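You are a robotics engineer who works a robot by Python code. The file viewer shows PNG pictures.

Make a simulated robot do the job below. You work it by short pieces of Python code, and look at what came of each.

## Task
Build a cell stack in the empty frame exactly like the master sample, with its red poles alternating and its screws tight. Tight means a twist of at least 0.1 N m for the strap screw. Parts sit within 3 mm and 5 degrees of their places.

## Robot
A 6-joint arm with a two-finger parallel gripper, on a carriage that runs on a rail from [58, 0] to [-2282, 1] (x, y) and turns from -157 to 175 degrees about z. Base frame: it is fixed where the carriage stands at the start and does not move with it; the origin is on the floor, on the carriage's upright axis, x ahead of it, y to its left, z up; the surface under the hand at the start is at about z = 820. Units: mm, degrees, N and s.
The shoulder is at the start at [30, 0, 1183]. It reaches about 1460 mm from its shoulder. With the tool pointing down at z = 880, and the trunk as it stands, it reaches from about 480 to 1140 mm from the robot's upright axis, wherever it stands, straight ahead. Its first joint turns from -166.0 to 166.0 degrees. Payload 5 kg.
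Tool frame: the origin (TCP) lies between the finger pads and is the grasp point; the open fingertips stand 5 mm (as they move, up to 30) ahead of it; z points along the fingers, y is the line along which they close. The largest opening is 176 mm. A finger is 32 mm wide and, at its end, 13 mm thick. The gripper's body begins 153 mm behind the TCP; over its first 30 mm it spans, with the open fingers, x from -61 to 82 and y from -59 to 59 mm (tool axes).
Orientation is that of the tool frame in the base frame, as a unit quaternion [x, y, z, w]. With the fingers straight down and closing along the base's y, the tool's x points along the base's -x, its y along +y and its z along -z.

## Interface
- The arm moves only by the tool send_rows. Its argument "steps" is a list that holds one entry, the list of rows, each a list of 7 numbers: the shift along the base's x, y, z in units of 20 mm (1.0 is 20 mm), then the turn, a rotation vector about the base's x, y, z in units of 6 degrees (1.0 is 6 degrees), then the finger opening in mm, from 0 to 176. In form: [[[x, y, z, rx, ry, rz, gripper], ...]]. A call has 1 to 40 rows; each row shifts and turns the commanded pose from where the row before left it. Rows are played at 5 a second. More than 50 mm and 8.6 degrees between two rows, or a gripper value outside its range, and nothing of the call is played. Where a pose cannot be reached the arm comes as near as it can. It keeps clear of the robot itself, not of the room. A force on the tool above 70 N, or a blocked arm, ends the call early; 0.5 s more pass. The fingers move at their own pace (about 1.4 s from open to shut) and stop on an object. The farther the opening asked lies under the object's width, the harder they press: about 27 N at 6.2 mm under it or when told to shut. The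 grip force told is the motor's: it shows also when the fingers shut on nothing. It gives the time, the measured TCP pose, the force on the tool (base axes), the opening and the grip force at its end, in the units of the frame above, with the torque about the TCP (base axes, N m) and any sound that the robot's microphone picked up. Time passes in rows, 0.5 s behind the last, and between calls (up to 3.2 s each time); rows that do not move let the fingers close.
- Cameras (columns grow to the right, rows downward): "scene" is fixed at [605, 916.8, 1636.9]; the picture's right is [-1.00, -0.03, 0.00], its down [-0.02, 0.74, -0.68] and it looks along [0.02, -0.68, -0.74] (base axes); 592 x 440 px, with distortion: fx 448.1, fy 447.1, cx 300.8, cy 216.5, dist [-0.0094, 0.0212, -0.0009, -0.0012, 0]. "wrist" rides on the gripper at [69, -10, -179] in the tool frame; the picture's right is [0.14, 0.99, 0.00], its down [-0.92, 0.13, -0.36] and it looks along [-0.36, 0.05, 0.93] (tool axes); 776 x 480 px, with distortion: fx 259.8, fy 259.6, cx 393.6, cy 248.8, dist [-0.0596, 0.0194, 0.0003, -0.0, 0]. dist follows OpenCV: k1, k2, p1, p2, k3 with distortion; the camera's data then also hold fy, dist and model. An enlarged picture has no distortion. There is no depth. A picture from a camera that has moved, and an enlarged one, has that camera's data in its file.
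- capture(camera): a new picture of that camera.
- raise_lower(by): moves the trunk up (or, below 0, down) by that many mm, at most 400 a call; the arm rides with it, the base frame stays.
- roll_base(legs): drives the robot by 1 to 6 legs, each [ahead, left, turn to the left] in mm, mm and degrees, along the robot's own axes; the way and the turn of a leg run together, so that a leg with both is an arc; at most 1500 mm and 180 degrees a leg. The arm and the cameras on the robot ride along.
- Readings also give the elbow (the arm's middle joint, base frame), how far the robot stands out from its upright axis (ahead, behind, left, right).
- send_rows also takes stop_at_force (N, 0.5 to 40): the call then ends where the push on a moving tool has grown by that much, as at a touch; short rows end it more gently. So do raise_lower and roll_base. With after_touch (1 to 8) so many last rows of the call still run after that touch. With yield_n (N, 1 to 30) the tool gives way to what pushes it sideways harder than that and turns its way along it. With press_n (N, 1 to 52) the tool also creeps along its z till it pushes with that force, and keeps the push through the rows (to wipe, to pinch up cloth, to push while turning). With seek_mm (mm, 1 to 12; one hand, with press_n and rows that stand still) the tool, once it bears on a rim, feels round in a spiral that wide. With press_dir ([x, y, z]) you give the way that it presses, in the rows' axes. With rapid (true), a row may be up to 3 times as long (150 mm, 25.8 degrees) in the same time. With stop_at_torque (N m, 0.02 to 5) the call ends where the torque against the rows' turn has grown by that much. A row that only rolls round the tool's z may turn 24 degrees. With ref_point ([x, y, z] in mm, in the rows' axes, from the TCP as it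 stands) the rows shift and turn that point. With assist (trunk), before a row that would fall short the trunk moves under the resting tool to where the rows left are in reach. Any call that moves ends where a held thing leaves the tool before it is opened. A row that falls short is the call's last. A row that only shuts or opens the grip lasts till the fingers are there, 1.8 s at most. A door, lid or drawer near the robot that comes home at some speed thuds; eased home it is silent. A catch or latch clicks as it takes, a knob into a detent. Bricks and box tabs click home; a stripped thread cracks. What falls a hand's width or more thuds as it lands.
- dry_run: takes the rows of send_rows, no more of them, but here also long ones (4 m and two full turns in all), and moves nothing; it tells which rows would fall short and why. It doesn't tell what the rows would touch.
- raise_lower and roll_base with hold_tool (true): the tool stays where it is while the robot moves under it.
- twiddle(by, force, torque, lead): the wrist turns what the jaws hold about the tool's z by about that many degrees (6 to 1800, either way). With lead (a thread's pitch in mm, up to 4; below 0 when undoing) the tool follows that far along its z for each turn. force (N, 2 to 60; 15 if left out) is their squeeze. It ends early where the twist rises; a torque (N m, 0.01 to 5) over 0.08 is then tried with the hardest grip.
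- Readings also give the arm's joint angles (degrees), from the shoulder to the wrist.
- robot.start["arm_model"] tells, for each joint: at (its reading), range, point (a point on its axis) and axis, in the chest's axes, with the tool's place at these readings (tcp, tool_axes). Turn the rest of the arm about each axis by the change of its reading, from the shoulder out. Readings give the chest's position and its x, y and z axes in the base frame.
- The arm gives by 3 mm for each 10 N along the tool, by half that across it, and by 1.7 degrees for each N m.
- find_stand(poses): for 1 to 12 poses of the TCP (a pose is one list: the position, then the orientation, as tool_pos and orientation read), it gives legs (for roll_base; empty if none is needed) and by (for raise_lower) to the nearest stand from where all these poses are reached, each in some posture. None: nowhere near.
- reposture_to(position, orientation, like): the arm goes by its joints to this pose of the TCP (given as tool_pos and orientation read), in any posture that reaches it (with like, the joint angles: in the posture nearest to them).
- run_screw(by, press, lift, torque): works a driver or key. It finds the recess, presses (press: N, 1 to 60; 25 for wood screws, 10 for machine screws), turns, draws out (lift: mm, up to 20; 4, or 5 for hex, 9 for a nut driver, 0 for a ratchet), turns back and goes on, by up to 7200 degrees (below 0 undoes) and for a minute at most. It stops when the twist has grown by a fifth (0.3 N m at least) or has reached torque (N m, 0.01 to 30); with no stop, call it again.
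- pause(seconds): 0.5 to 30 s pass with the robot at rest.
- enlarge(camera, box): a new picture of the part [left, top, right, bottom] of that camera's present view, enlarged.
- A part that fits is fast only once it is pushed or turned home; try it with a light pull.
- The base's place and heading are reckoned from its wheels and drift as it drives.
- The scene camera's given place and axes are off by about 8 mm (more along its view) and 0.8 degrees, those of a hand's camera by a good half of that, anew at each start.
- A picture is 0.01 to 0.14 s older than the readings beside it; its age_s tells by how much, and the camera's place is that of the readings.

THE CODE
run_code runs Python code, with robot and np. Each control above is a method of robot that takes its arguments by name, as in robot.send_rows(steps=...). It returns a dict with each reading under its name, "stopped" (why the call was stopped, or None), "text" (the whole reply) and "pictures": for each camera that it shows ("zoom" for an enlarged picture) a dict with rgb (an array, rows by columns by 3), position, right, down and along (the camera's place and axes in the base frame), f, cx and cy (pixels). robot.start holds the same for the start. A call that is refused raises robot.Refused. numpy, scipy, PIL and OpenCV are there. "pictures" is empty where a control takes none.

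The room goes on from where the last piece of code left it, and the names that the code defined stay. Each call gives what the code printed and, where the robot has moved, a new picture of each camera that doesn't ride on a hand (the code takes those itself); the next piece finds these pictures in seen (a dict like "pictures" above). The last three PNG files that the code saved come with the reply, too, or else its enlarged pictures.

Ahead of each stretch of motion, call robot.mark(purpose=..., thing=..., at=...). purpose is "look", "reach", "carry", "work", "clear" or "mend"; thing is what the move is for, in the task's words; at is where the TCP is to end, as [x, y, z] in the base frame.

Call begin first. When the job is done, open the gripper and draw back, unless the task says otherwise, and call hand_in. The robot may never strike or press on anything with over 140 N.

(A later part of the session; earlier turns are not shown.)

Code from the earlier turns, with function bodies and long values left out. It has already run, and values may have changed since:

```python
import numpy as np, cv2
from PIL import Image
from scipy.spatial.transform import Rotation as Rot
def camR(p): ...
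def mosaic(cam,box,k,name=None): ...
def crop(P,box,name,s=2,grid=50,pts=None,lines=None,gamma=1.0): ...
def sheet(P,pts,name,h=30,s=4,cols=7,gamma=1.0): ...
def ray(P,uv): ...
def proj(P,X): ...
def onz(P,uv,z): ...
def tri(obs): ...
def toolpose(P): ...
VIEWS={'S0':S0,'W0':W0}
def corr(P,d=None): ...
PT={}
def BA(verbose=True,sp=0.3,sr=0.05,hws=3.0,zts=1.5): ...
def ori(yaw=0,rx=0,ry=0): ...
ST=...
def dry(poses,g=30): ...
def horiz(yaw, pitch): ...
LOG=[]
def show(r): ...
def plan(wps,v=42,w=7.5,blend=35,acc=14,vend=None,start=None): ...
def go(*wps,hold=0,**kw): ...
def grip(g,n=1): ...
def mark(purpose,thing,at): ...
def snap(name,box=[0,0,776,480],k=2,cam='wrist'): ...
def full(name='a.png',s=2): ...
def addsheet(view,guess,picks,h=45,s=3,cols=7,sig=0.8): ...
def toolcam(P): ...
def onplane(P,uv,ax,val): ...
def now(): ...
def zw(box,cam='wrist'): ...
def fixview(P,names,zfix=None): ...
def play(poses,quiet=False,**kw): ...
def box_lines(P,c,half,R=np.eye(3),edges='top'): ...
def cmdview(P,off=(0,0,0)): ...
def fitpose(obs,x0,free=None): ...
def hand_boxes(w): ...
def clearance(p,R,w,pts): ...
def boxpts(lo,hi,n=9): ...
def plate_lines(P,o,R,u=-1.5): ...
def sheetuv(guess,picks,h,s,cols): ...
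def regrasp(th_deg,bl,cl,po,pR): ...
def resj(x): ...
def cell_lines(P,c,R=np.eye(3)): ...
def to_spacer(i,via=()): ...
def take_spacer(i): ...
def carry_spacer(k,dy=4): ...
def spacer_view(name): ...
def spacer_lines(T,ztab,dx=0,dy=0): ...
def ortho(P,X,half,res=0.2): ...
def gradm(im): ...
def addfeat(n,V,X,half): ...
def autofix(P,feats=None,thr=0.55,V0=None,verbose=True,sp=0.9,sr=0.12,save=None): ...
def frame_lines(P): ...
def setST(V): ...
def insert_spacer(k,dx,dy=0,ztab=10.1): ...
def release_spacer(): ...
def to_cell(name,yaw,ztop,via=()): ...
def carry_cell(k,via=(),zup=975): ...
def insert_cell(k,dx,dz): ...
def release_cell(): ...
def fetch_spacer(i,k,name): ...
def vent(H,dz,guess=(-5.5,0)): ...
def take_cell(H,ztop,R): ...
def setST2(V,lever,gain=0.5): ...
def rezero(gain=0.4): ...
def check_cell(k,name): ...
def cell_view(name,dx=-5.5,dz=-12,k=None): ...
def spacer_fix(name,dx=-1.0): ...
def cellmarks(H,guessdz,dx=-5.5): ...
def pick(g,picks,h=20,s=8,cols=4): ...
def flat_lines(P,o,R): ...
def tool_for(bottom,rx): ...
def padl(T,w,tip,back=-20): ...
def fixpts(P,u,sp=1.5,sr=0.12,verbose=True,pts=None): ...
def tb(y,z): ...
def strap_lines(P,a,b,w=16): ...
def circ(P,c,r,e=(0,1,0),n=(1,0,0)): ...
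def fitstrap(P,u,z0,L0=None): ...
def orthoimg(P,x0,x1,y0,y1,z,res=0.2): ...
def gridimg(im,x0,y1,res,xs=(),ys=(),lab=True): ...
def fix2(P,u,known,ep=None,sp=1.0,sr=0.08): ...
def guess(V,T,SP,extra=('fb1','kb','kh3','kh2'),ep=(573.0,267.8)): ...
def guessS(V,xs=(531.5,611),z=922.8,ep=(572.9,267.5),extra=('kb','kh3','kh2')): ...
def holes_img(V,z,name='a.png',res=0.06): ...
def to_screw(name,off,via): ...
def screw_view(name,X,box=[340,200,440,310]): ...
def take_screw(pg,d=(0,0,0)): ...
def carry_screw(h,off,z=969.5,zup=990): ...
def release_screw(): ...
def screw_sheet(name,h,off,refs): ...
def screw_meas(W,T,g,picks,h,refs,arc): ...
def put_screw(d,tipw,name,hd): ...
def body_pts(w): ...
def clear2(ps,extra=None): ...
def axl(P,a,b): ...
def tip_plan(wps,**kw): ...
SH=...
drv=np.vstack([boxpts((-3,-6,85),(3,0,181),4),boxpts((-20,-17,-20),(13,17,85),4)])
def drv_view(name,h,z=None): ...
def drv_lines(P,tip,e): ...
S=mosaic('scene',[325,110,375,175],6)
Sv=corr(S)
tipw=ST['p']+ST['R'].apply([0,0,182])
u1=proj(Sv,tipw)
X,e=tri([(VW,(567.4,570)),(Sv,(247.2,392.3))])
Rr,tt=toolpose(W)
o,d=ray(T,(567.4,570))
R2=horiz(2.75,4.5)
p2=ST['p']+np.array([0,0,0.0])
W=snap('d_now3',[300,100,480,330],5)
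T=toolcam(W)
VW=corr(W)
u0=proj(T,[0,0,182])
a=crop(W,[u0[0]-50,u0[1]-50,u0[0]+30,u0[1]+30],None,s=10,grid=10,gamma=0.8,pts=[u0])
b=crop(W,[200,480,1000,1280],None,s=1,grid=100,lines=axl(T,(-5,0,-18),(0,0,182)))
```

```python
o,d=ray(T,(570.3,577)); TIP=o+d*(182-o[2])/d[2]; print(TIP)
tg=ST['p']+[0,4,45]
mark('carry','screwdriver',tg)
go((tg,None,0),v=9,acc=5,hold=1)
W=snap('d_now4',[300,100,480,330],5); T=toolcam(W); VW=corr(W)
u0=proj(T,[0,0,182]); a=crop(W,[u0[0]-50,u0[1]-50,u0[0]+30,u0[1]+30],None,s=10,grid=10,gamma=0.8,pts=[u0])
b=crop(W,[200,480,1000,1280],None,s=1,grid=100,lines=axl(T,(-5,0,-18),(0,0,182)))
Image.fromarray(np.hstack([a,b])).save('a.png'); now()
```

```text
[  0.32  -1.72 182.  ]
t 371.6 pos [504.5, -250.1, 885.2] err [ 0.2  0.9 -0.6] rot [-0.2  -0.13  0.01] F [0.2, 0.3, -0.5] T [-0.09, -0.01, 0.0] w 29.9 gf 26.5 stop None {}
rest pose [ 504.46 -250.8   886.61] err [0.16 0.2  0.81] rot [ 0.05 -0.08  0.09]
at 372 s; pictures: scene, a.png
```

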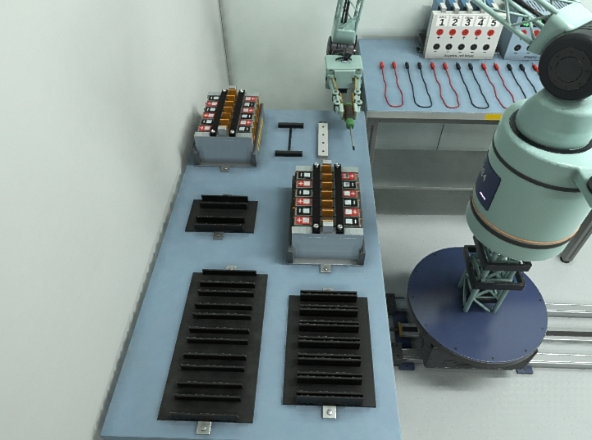

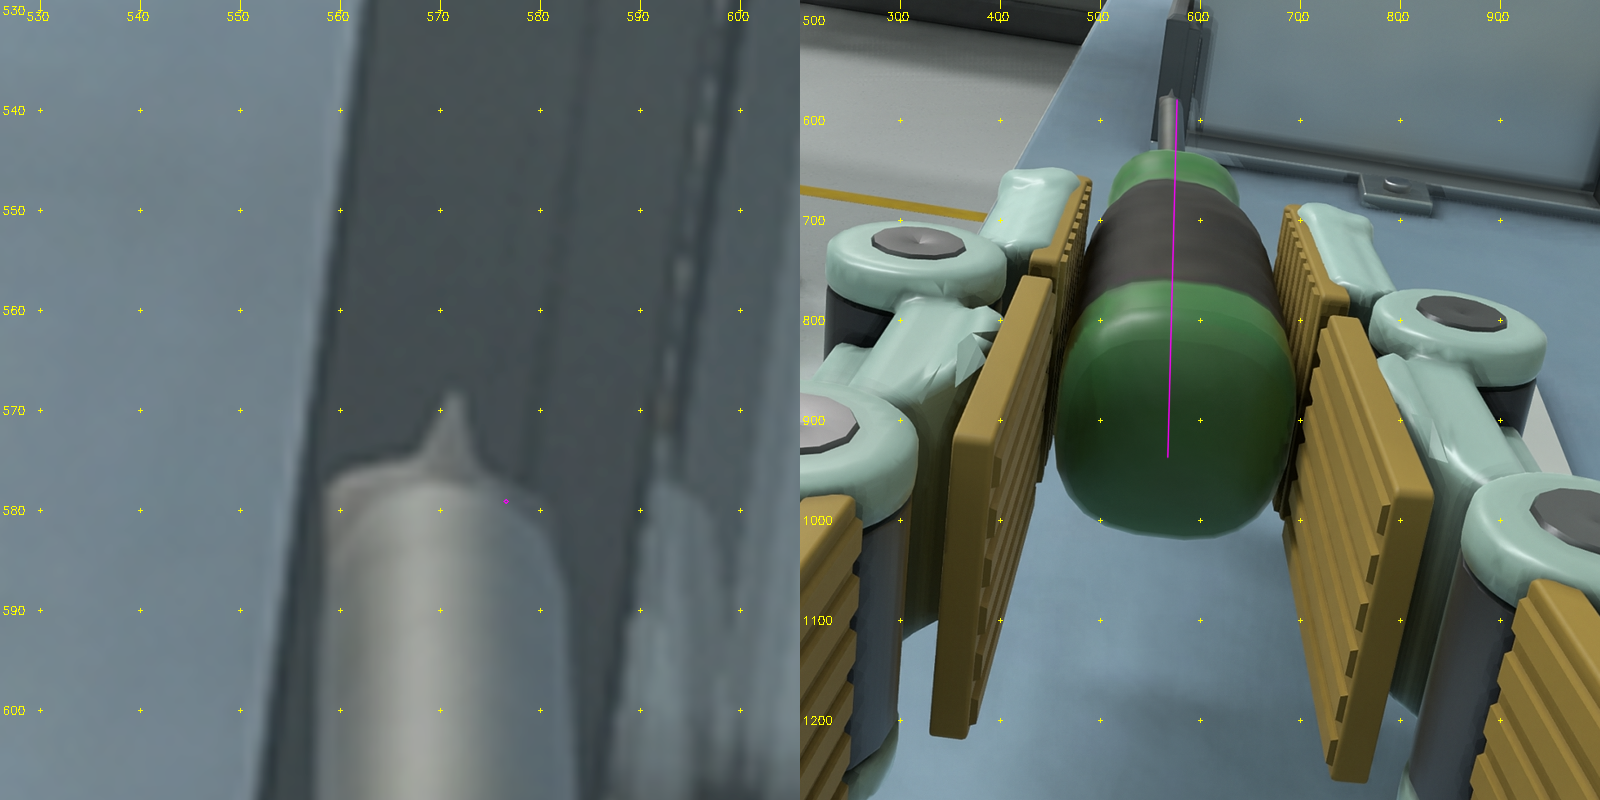

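```python
print(ori(-90).as_matrix().round(2), horiz(0,90).as_matrix().round(2))
wps=[((515,-35,940),horiz(2,48),0),(SH['La']+[-8,-16,36],ori(-90),0),(SH['La']+[0,0,12],ori(-90),0)]
ps=tip_plan(wps,v=24,w=4.5,acc=7,vend=5,blend=30)
print(len(ps)); print(clear2(ps,drv))
for p,R,g in ps[::2]: print(p.round(0),(p+R.apply(TIP)).round(0))
print(dry([(p,R) for p,R,g in ps],g=0))
```

```text
[[-0.  1.  0.]
 [ 1.  0.  0.]
 [ 0.  0. -1.]] [[ 0.  1.  0.]
 [ 1.  0.  0.]
 [ 0.  0. -1.]]
25
{'table': (42.4, 0, 9), 'bench': (45.6, 0, 8), 'frame': (74.0, 24, 9), 'stack': (5.5, 24, 9), 'block': (53.6, 0, 2), 'rack': (116.0, 0, 4), 'master': (199.2, 4, 4), 'instr': (199.1, 0, 8), 'wall': (328.7, 24, 8)}
[ 505. -250.  889.] [494. -69. 873.]
[ 507. -244.  914.] [497. -65. 881.]
[ 510. -230.  954.] [501. -58. 895.]
[ 514. -212.  993.] [505. -51. 908.]
[ 517. -191. 1030.] [509. -44. 922.]
[ 520. -166. 1064.] [514. -37. 935.]
[ 523. -132. 1090.] [518. -24. 943.]
[ 527.  -93. 1110.] [523.  -8. 949.]
[ 531.  -51. 1126.] [528.   8. 954.]
[ 535.   -9. 1138.] [533.  24. 959.]
[ 540.   34. 1146.] [538.  40. 964.]
[ 546.   54. 1132.] [544.  54. 950.]
[ 549.   60. 1124.] [547.  60. 942.]
every row is in reach
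at 372 s; pictures: scene
```

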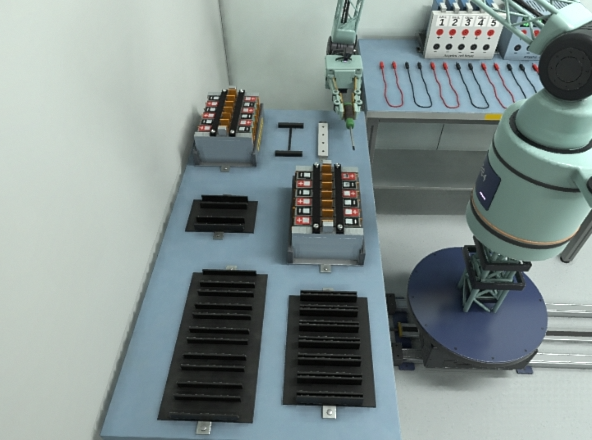

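```python
mark('carry','screwdriver',ps[-1][0])
play(ps+[ps[-1]])
print(ST['last']['text'])
W,T,VW,S,Sv=drv_view('d_La',"La"); Rr,tt=now(); print('tip',tt+Rr@TIP-SH['La'])
```

```text
t 377.3 pos [549.7, 59.7, 1122.2] err [ 0.98  0.07 -1.3 ] rot [ 0.24  0.08 -0.16] F [-0.2, -0.9, -0.7] T [-0.02, 0.01, -0.03] w 29.9 gf 26.3 stop None {}
clock: 377.3
tool_pos: [549.7, 59.7, 1122.2]
orientation: [0.708, 0.706, 0.001, -0.002]
force: [-0.2, -0.9, -0.7]
torque: [-0.02, 0.01, -0.03]
width: 29.9
gripper_force: 26.3
joint angles: [-6.5, 14.1, 0.0, 128.6, 0.3, 37.4, 96.4]
elbow: [229.5, 22.4, 1800.7]
joints allow a turn about the tool's z of: [70.0, -270.0]
trunk travel left (down, up): [-150.0, 200.0]
robot x, y, heading: [2.1, -0.9, -0.1]
stands out: [611.0, 2512.0, 341.0, 247.0]
chest position: [-0.1, 1.5, 1182.4]
chest axes: [[1.0, 0.0, 0.0], [0.0, 1.0, 0.0001], [0.0, -0.0001, 1.0]]
rest pose [ 549.92   59.89 1124.37] err [1.2  0.27 0.87] rot [ 0.22  0.04 -0.2 ]
tip [ 1.06  0.97 12.87]
at 377 s; pictures: scene, a.png
```

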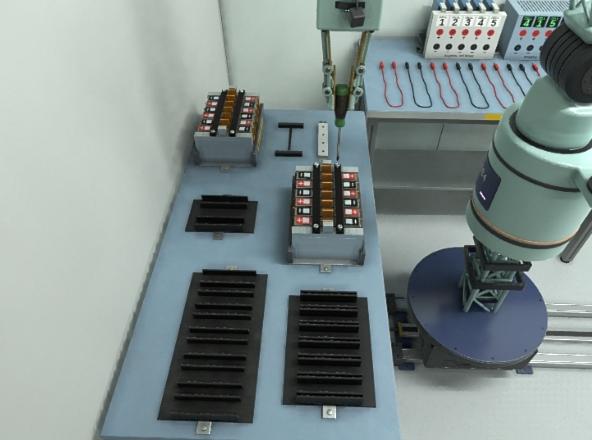

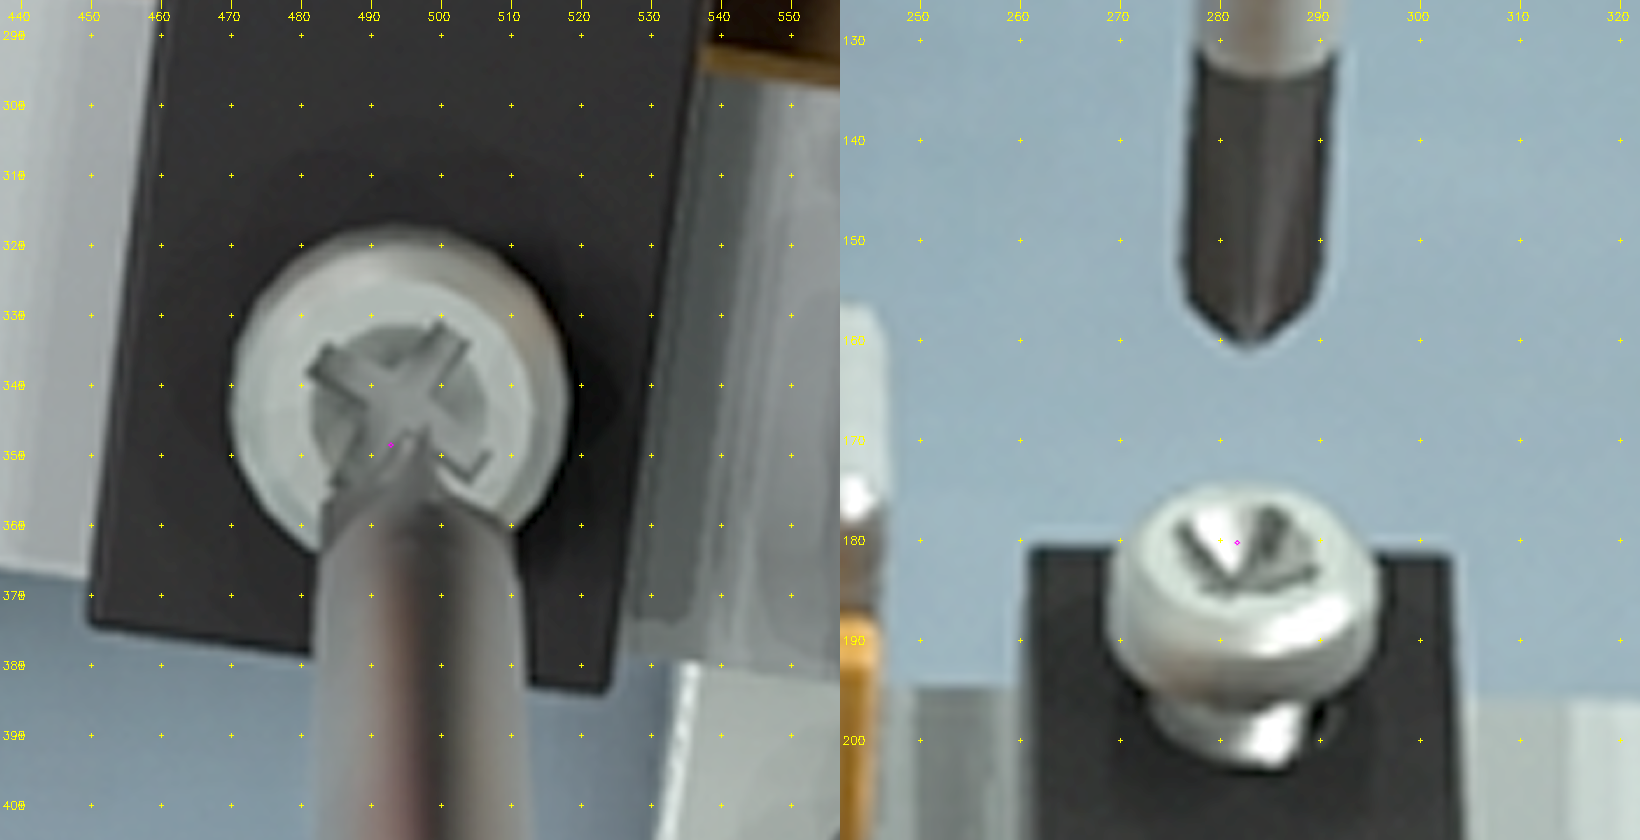

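```python
Xh,e1=tri([(VW,(494,343.5)),(Sv,(282.2,181))]); Xt,e2=tri([(VW,(496,356)),(Sv,(282.7,160.6))]); print(Xh,e1,Xt,e2,Xt-Xh, proj(T,TIP))
```

```text
[546.99  61.26 930.19] [0.13, 0.13] [547.52  60.43 940.32] [0.25, 0.25] [ 0.53 -0.83 10.13] [497.56 355.6 ]
at 377 s; pictures: none, as the robot has not moved
```

```python
tg=ST['p']+[-0.3,0.7,-4]
mark('work','strap screw',tg+[0,0,-12])
play([(tg,ST['R'],0)])
r=robot.run_screw(by=2500,press=10,lift=4,torque=0.22)
print(r['text']); LOG.append(r['text']); ST['last']=r
Rr,tt=now(); print('tip',tt+Rr@TIP-SH['La'])
W,T,VW,S,Sv=drv_view('d_La2',"La")
```

```text
t 377.8 pos [549.7, 60.4, 1118.3] err [ 1.28  0.07 -1.2 ] rot [ 0.08  0.08 -0.16] F [-0.3, 0.4, -2.0] T [-0.03, -0.01, 0.0] w 29.9 gf 26.8 stop None {}
clock: 428.5
tool_pos: [533.5, 57.8, 1101.5]
orientation: [0.816, 0.578, 0.001, 0.017]
force: [-0.5, -1.1, -0.4]
torque: [0.01, -0.03, -0.02]
width: 30.3
gripper_force: 26.9
joint angles: [-7.6, 14.2, 0.0, 132.2, -3.1, 32.7, 119.6]
elbow: [230.9, 28.4, 1801.4]
trunk travel left (down, up): [-150.0, 200.0]
robot x, y, heading: [2.1, -0.9, -0.1]
stands out: [599.0, 2512.0, 341.0, 247.0]
chest position: [-0.2, 1.4, 1182.4]
chest axes: [[1.0, 0.0, 0.0001], [0.0, 1.0, 0.0001], [-0.0001, -0.0001, 1.0]]
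turned: 164.0
stopped: the bit has slid off the head
rest pose [ 532.98   57.61 1105.01] err [-15.44  -2.71 -14.49] rot [ -1.26  -1.53 -19.28]
tip [-11.42  -6.19  -6.44]
at 429 s; pictures: scene, a.png
```

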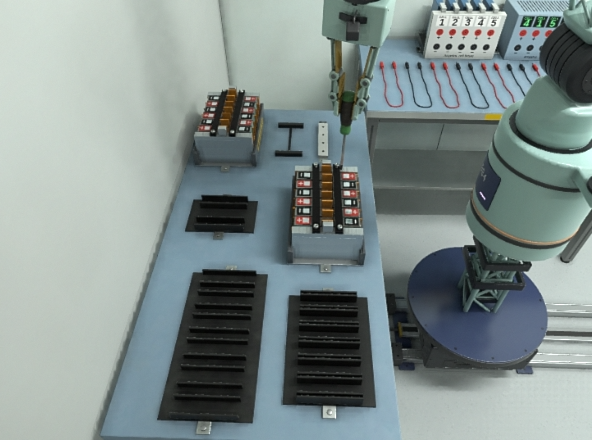

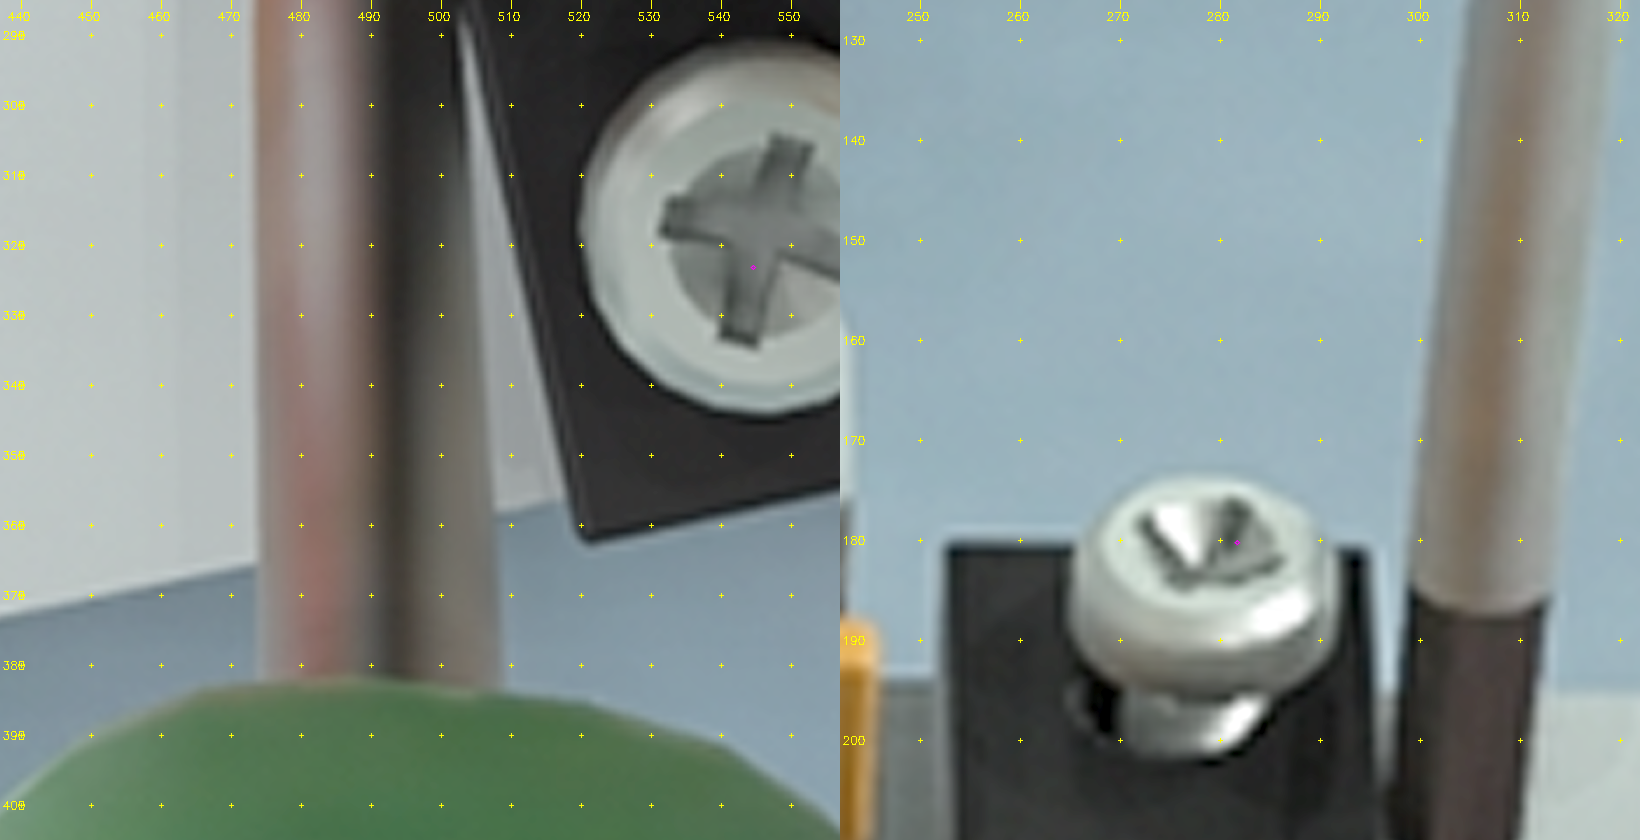

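```python
ST.update(p=(np.array(r['tool_pos'])+tt)/2,R=Rot.from_quat(r['orientation']),g=0)
W=snap('d_off',[300,110,490,340],5); T=toolcam(W); VW=corr(W)
crop(W,[0,0,W['rgb'].shape[1],W['rgb'].shape[0]],'a.png',s=1,grid=100,lines=axl(T,(-5,0,-18),(0,0,182)),pts=[proj(T,(0,0,182))])
S=mosaic('scene',[285,50,385,245],6); Sv=corr(S); VIEWS['d_offs']=S
crop(S,[0,0,S['rgb'].shape[1],S['rgb'].shape[0]],'b.png',s=1,grid=100,lines=axl(Sv,tt,tt+Rr@[0,0,182]))
print({k:v for k,v in r.items() if k not in('text','pictures')})
```

```text
{'stopped': 'the bit has slid off the head', 'clock': 428.5, 'tool_pos': [533.5, 57.8, 1101.5], 'orientation': [0.816, 0.578, 0.001, 0.017], 'force': [-0.5, -1.1, -0.4], 'torque': [0.01, -0.03, -0.02], 'width': 30.3, 'gripper_force': 26.9, 'joint angles': [-7.6, 14.2, 0.0, 132.2, -3.1, 32.7, 119.6], 'elbow': [230.9, 28.4, 1801.4], 'trunk travel left (down, up)': [-150.0, 200.0], 'robot x, y, heading': [2.1, -0.9, -0.1], 'stands out': [599.0, 2512.0, 341.0, 247.0], 'chest position': [-0.2, 1.4, 1182.4], 'chest axes': [[1.0, 0.0, 0.0001], [0.0, 1.0, 0.0001], [-0.0001, -0.0001, 1.0]], 'turned': 164.0}
at 429 s; pictures: a.png, b.png
```

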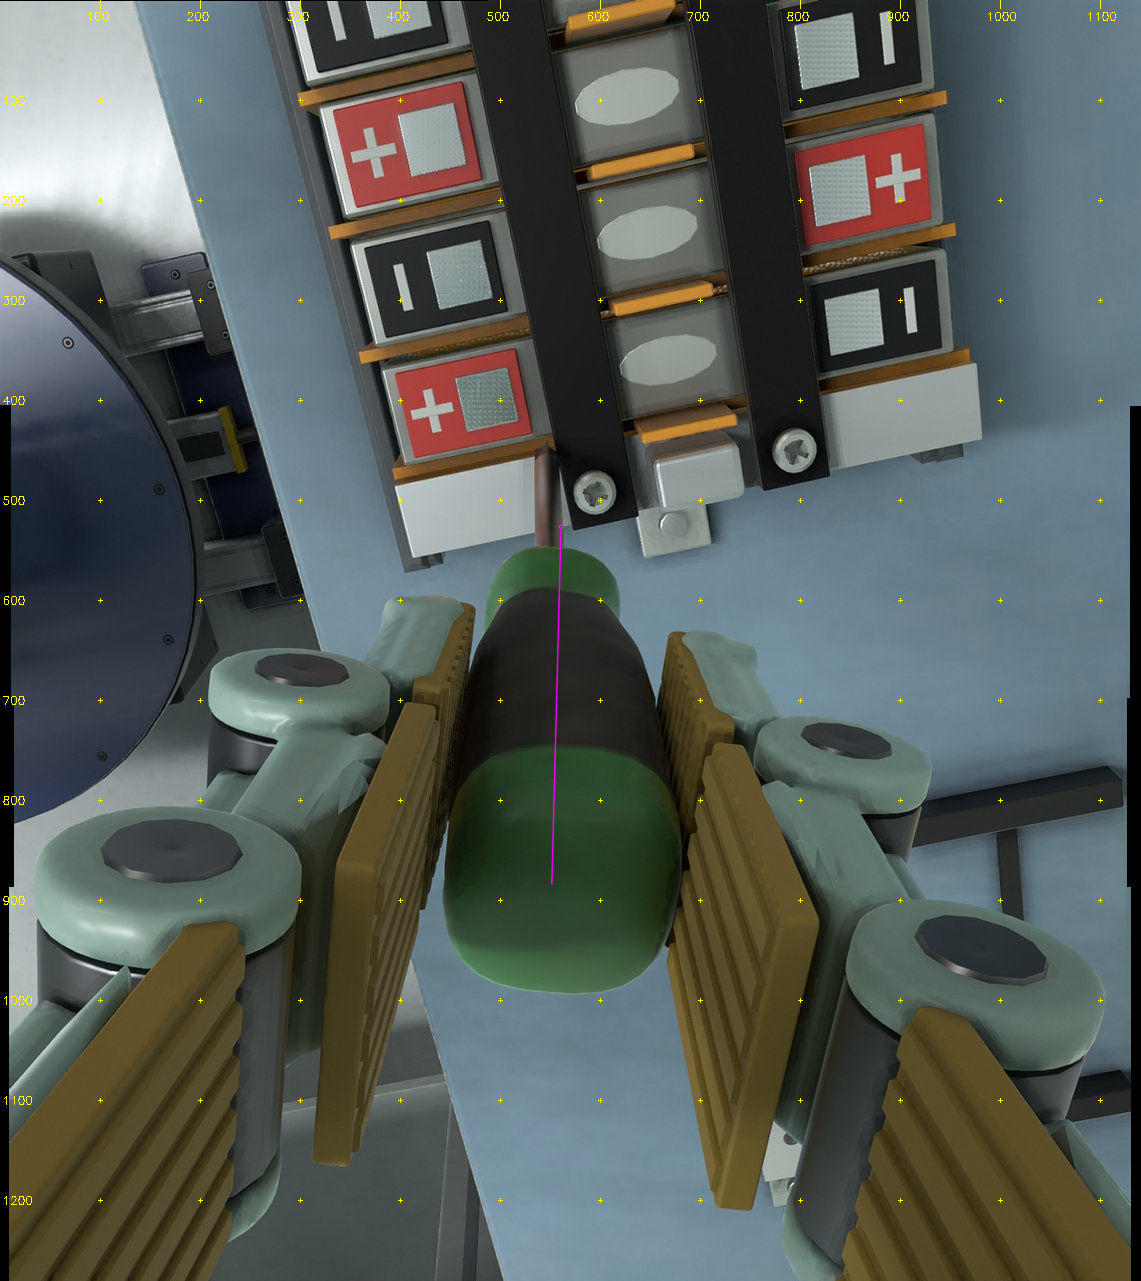

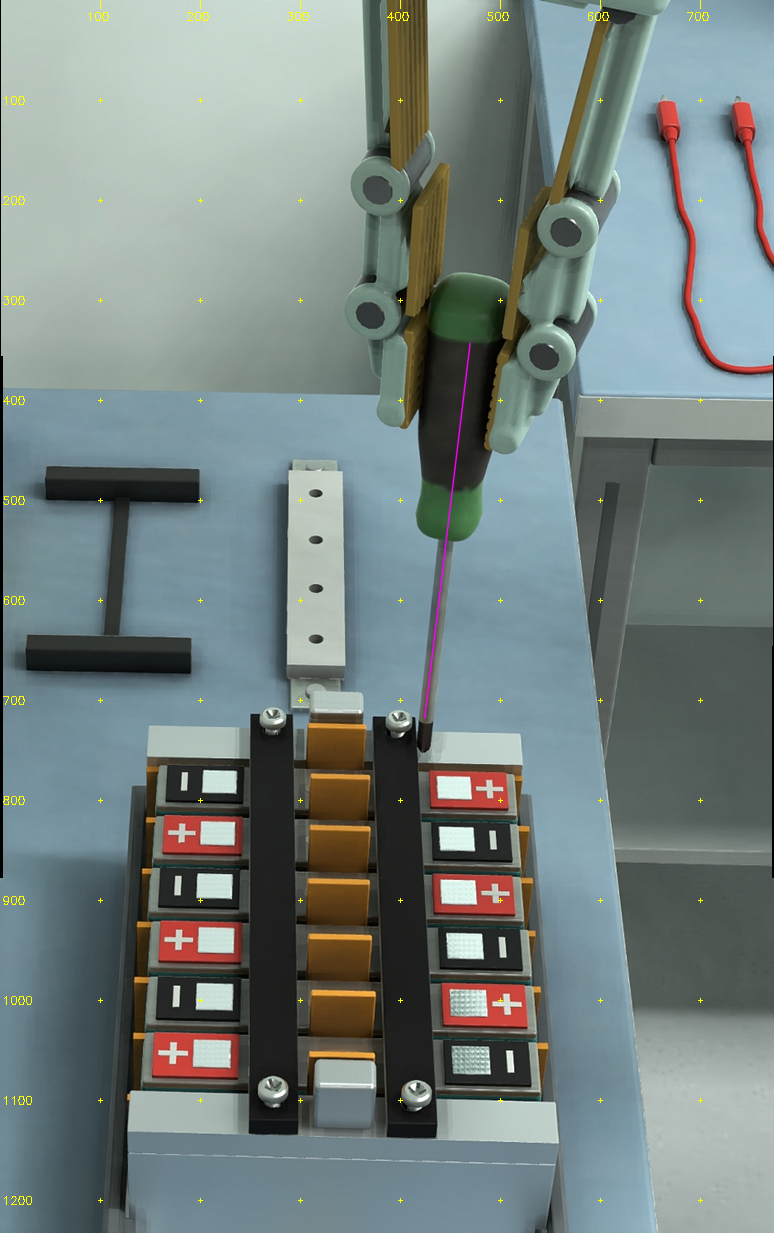

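```python
A=VIEWS['d_Las']; B=VIEWS['d_La2s']
print(A['rgb'].shape,B['rgb'].shape,A['cx'],B['cx'],A['cy'],B['cy'])
a=crop(A,[40,140,440,260],None,s=4,grid=20,gamma=0.7); b=crop(B,[40,140,440,260],None,s=4,grid=20,gamma=0.7)
Image.fromarray(np.vstack([a,b])).save('a.png')
a=crop(A,[40,500,440,620],None,s=4,grid=20,gamma=0.7); b=crop(B,[40,500,440,620],None,s=4,grid=20,gamma=0.7)
Image.fromarray(np.vstack([a,b])).save('b.png')
crop(W,[500,400,700,560],'c.png',s=7,grid=10,gamma=0.6);
```

```text
(643, 474, 3) (643, 474, 3) 62.0 62.0 496.0 496.0
at 429 s; pictures: a.png, b.png, c.png
```

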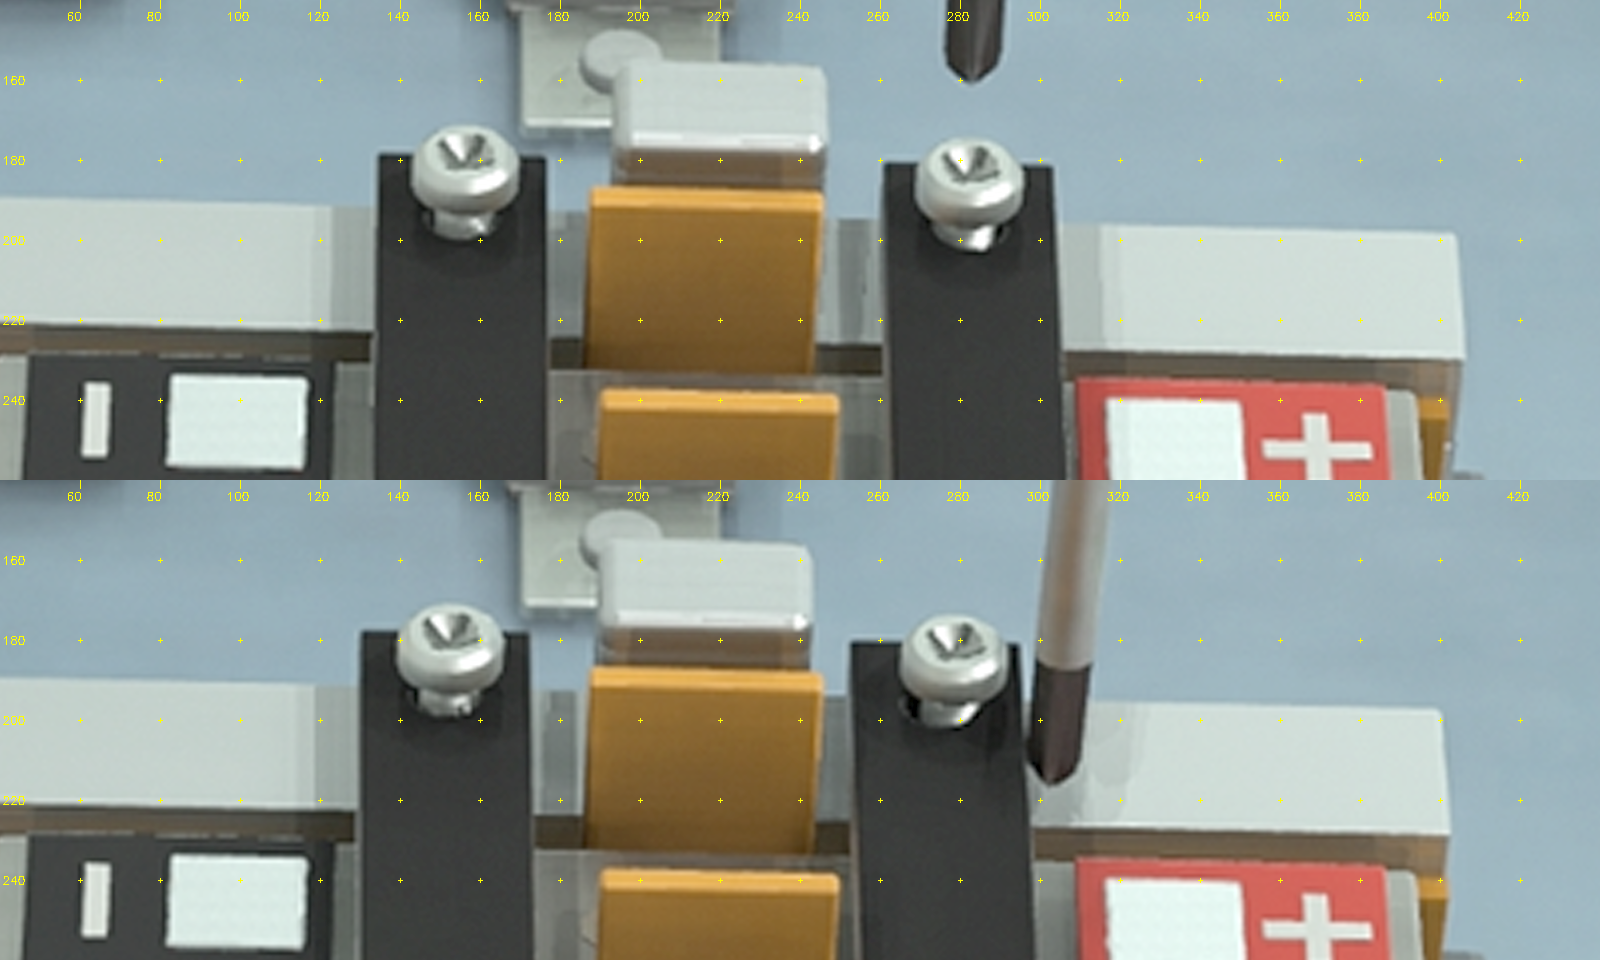

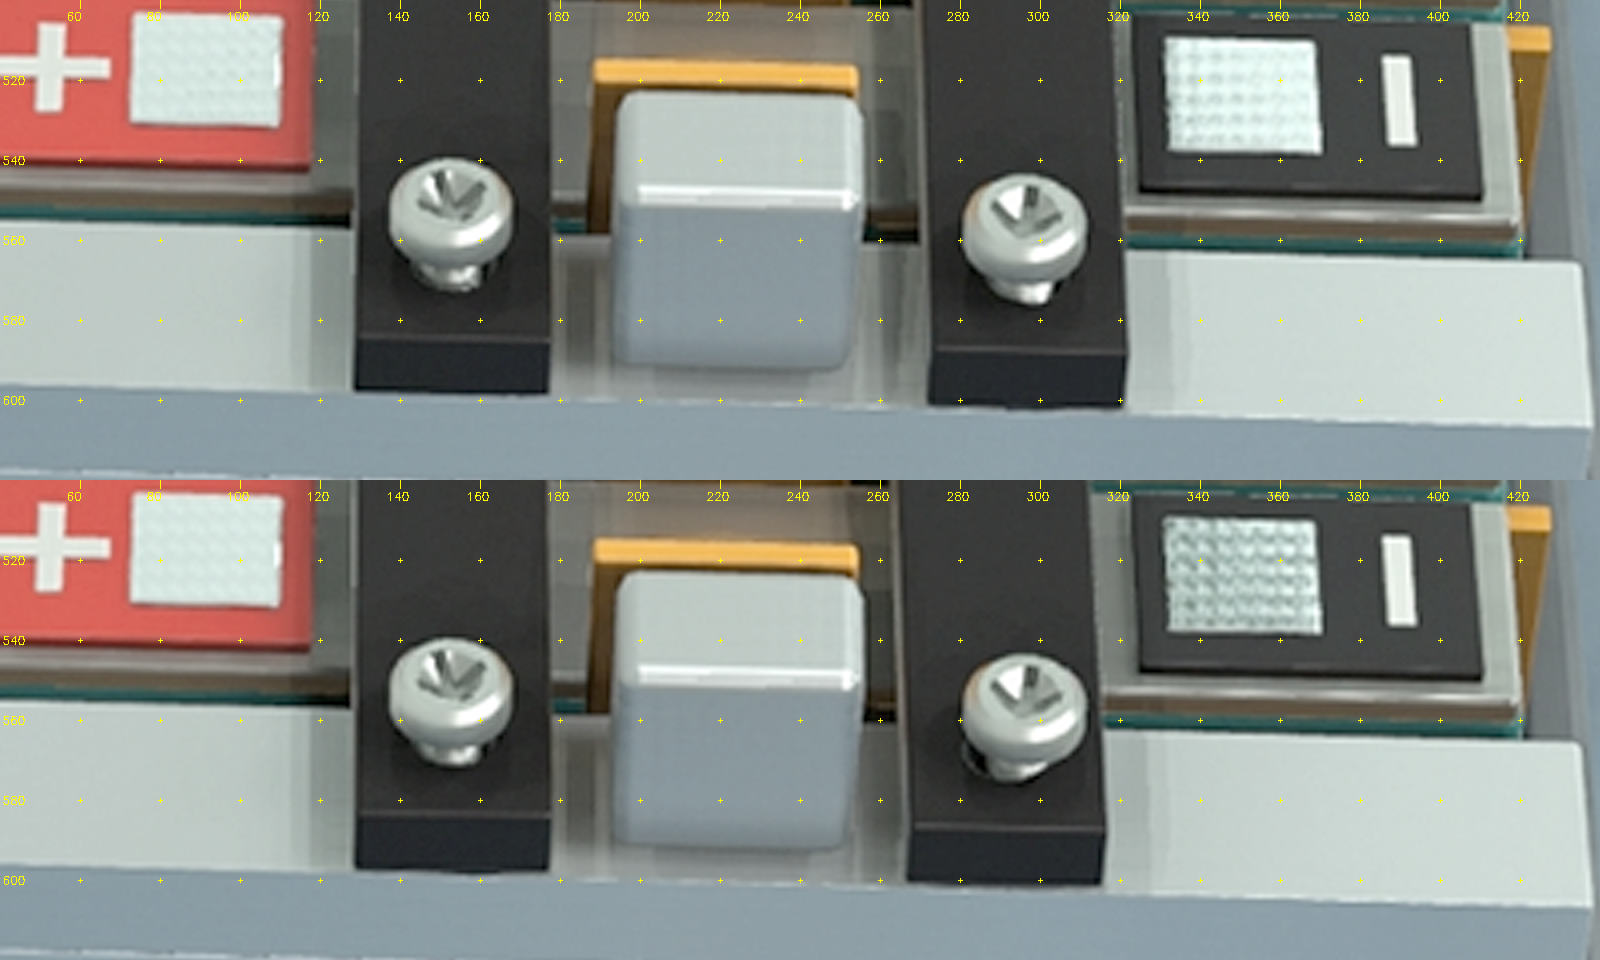

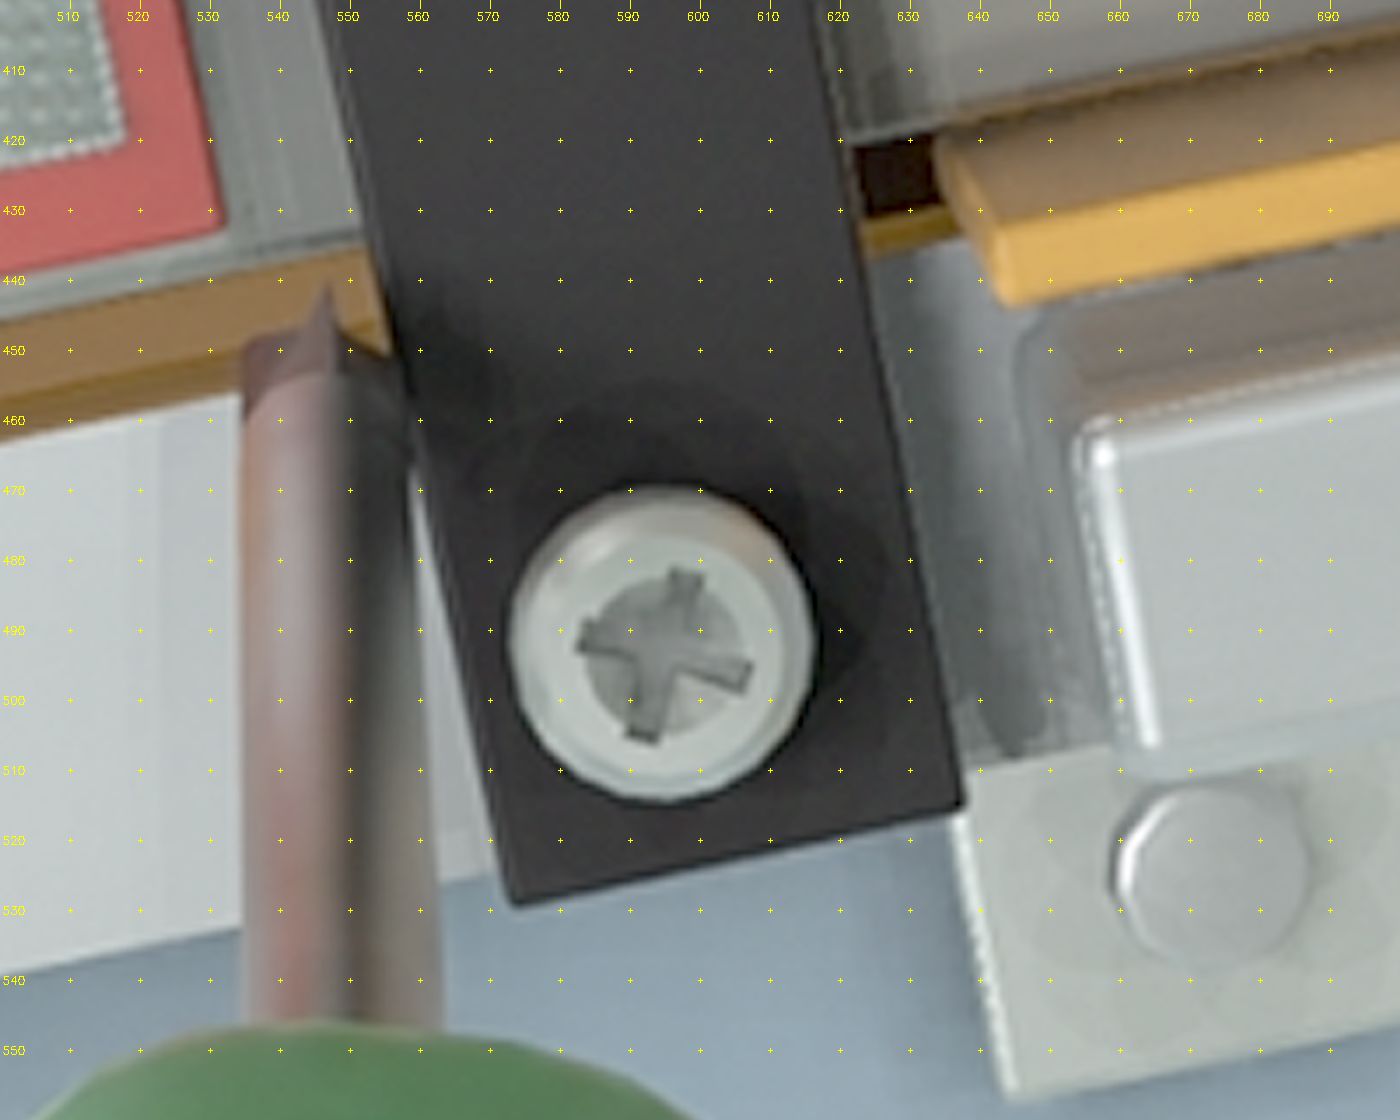

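```python
Sv2=corr(B)
Xt,e2=tri([(VW,(546,450.5)),(Sv2,(303,216))]); print('tip',Xt,e2, Rr.T@(Xt-tt))
o,d=ray(T,(546,450.5)); print(o+d*(181-o[2])/d[2])
Wn=VIEWS['d_now']; 
a=crop(Wn,[700,300,860,500],None,s=5,grid=20,gamma=0.6); b=crop(W,[350,440,510,640],None,s=5,grid=20,gamma=0.6)
Image.fromarray(np.hstack([a,b])).save('a.png'); print(PT)
```

```text
tip [537.65  72.6  921.24] [0.37, 0.37] [ 18.82  -6.03 183.37]
[ 19.05  -6.4  181.  ]
{'cA': array([722.98, 123.17, 908.17]), 'cB': array([794.78, 272.58, 908.16]), 'cC': array([788.08, 400.58, 911.96]), 'cD': array([788.02, 456.66, 911.92]), 'cE': array([788.04, 512.47, 911.92]), 'cF': array([787.94, 624.45, 911.88]), 'e1a': array([859.37, 107.27, 912.74]), 'e1b': array([807.38, 107.12, 912.73]), 'e2a': array([859.26, 182.37, 912.73]), 'e2b': array([807.33, 182.16, 912.73]), 'fb0': array([573.25,  24.53, 826.49]), 'kb': array([578.36, -83.04, 826.2 ]), 'm1': array([ 879.14, -279.15,  926.03]), 'm2': array([ 827.2 , -279.26,  926.06]), 'm3': array([879.09, -71.77, 926.05]), 'm4': array([827.16, -71.84, 926.06]), 'mb': array([853.18, -35.36, 826.39]), 's1a': array([ 657.38, -296.98,  841.21]), 's1b': array([660.49, -89.6 , 841.24]), 's2a': array([ 726.39, -228.6 ,  828.19]), 's2b': array([708.11, -23.27, 850.81]), 'sc1': array([638.08, -31.87, 837.84]), 'sc2': array([672.31,  71.49, 837.81]), 'sc3': array([592.25, 131.63, 842.6 ]), 'tb0': array([788.01, 311.14, 826.38]), 'eb': array([832.4 , 212.39, 826.38]), 'fb1': array([573.17, 304.76, 826.4 ]), 'kh1': array([ 578.33, -235.76,  830.65]), 'kh2': array([ 578.36, -195.69,  830.65]), 'kh3': array([ 578.31, -155.61,  830.66]), 'kh4': array([ 578.35, -115.59,  830.67]), 'sc4': array([468.21, 102.01, 837.81]), 'L0': array([498.03,  49.87, 824.32]), 'L7': array([498.09, 278.5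 , 824.31]), 'Lbeg': array([498.44,  36.36, 824.33]), 'Lend': array([498.18, 291.69, 824.33]), 'R2a': array([648.19, 131.61, 824.32]), 'R3a': array([648.09, 162.27, 824.32]), 'R3b': array([648.17, 135.7 , 824.32]), 'R4a': array([648.03, 192.78, 824.32]), 'R4b': array([648.07, 166.31, 824.32]), 'R5a': array([648.02, 223.36, 824.32]), 'R5b': array([648.12, 196.94, 824.32]), 'R6a': array([647.94, 253.75, 824.32]), 'R6b': array([648.14, 227.51, 824.32]), 'R7': array([648.08, 278.51, 824.32]), 'Rend': array([647.98, 292.03, 824.3 ]), 'Tp': array([660.07, 292.34, 867.36]), 'dhole': array([ 481.6 , -198.26,  851.65]), 'dtip': array([498.12,  -9.13, 825.05]), 'sb': array([568.06, 365.25, 826.34]), 'l1': array([498.15, 105.1 , 865.8 ]), 'l2': array([498.15, 135.7 , 865.8 ]), 'r1': array([648.05, 105.1 , 865.8 ]), 'r2': array([648.05, 135.7 , 865.8 ]), 'r3': array([648.05, 166.3 , 865.8 ]), 'L6a': array([498.1 , 253.75, 824.3 ]), 'e2l+': array([495.  , 277.45, 913.5 ]), 'e2l-': array([495.  , 257.45, 913.5 ]), 'e2r+': array([650.8 , 277.45, 913.5 ]), 'e2r-': array([650.8 , 257.45, 913.5 ]), 'e2h': array([598.9 , 267.45, 913.5 ]), 'e1l-': array([495.1 ,  49.95, 913.5 ]), 'e1l+': array([495.1 ,  69.95, 913.5 ]), 'e1r-': array([650.9 ,  49.95, 913.5 ]), 'e1r+': array([650.9 ,  69.95, 913.5 ]), 'sc3b': array([ 578.4, -115.5,  839. ])}
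at 429 s; pictures: a.png
```

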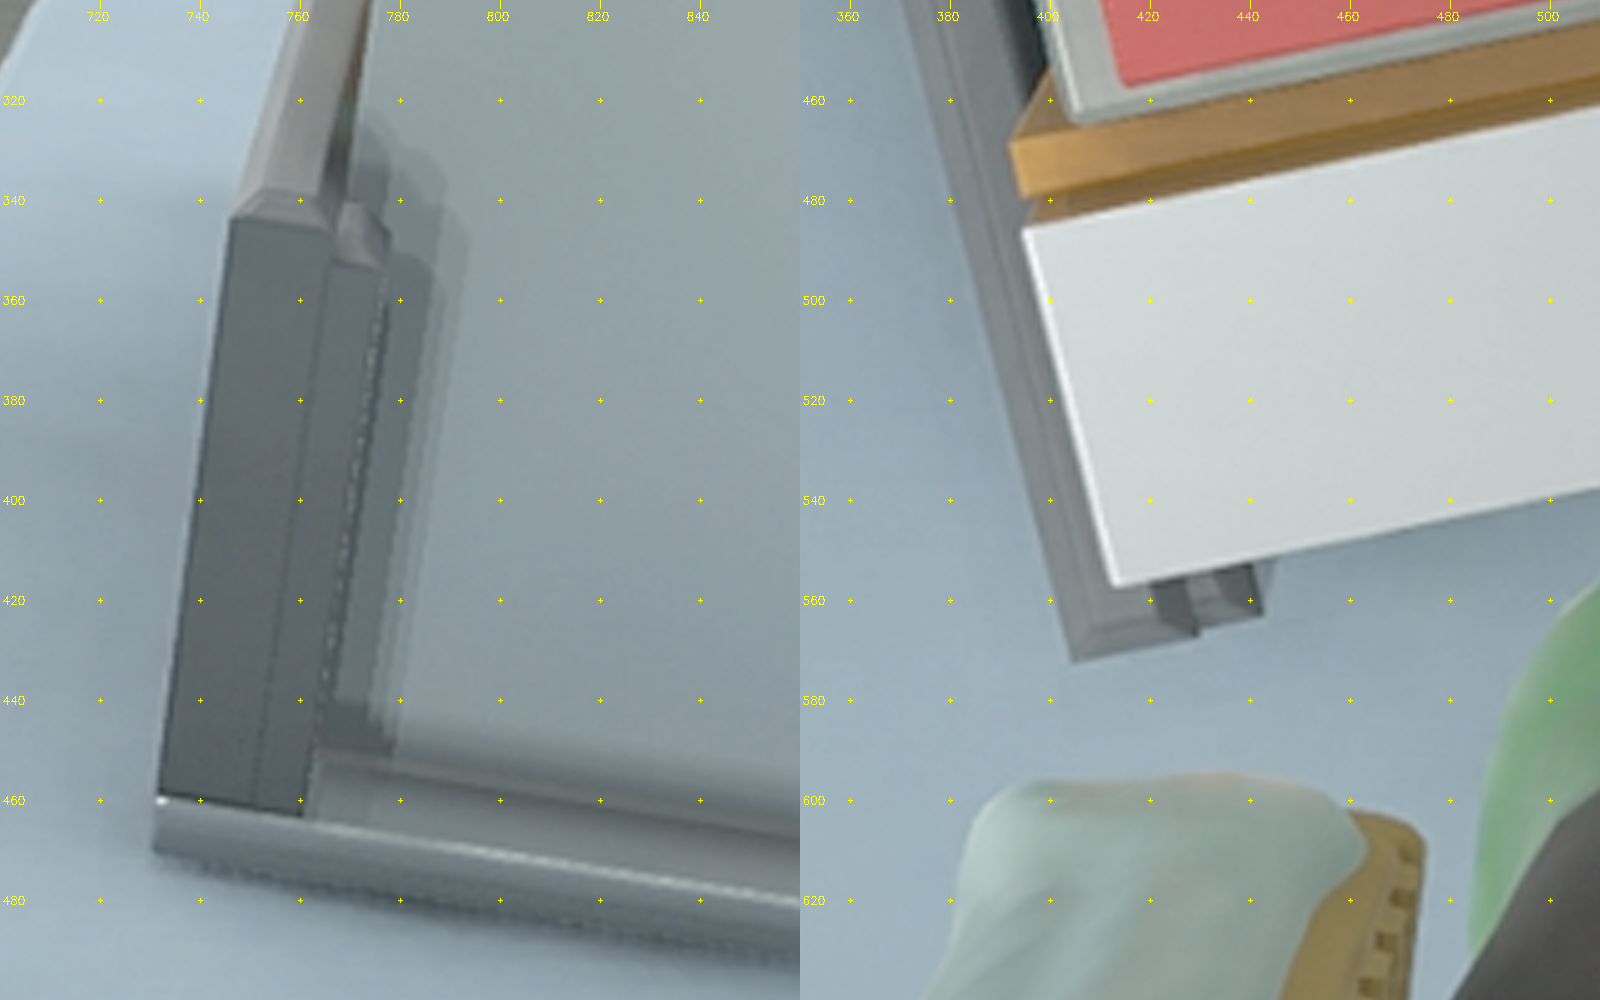

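```python
TIP=np.array([19,-6.2,182.5])
t0=ST['p']+ST['R'].apply(TIP); print(t0)
Rs=ori(-108.3)
wps=[(t0+[-3,0,16],None,0),((500,26,938),Rs,0),((492,24,885),Rs,0),((492,29,857),Rs,0)]
ps=tip_plan(wps,v=22,w=3,acc=7,vend=5,blend=14)
for p,R,g in ps: print(p.round(0),(p+R.apply(TIP)).round(0))
pe=ps[-1][0]
ps2=[(pe+[0,y,0],Rs,0) for y in (3,6,9,12,15,18,18)]
print(dry([(p,R) for p,R,g in ps+ps2+[(pe+[0,30,0],Rs,0)]],g=0))
```

```text
[537.58  72.83 920.34]
[ 532.   58. 1107.] [537.  73. 924.]
[ 530.   57. 1116.] [534.  72. 934.]
[ 522.   44. 1120.] [525.  60. 937.]
[ 511.   25. 1120.] [513.  43. 937.]
[ 501.    9. 1117.] [502.  29. 935.]
[ 497.    5. 1100.] [497.  25. 917.]
[ 494.    4. 1079.] [494.  24. 897.]
[ 492.    5. 1062.] [492.  25. 880.]
[ 492.    7. 1050.] [492.  27. 867.]
[ 492.    9. 1042.] [492.  28. 860.]
[ 492.    9. 1040.] [492.  29. 857.]
every row is in reach
at 429 s; pictures: scene
```

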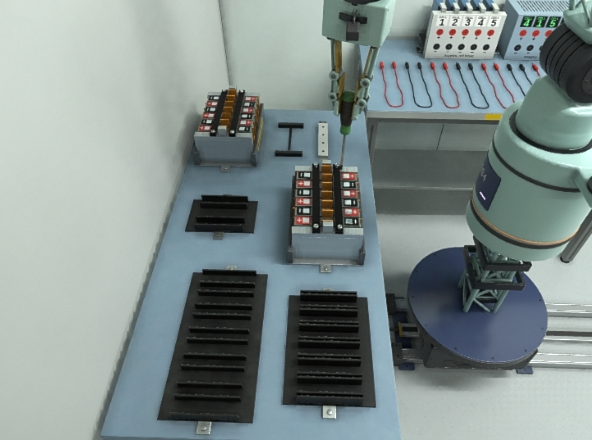

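```python
mark('mend','screwdriver',pe+[0,26,0])
play(ps+[ps[-1]])
Rr,tt=now()
def tipview(name,extra=None):
    W=snap(name,[335,150,455,290],6); T=toolcam(W); VW=corr(W); u0=proj(T,(0,0,182))
    crop(W,[u0[0]-90,u0[1]-130,u0[0]+90,u0[1]+50],'a.png',s=5,grid=10,gamma=0.7,pts=[u0]+([] if extra is None else list(np.atleast_2d(proj(VW,extra)))))
    print('axis px',u0); return W,T,VW
W,T,VW=tipview('d_post',[(486,36.3,866),(498,36.3,866)])
```

```text
t 431.1 pos [493.6, 8.7, 1039.1] err [ 1.68 -0.31 -0.4 ] rot [0.05 0.32 0.07] F [-0.3, 0.0, -1.0] T [-0.03, 0.04, -0.02] w 30.3 gf 26.6 stop None {}
rest pose [ 493.14    7.32 1039.73] err [ 1.22 -1.69  0.23] rot [0.15 0.28 0.13]
axis px [490.08 370.12]
at 431 s; pictures: scene, a.png
```

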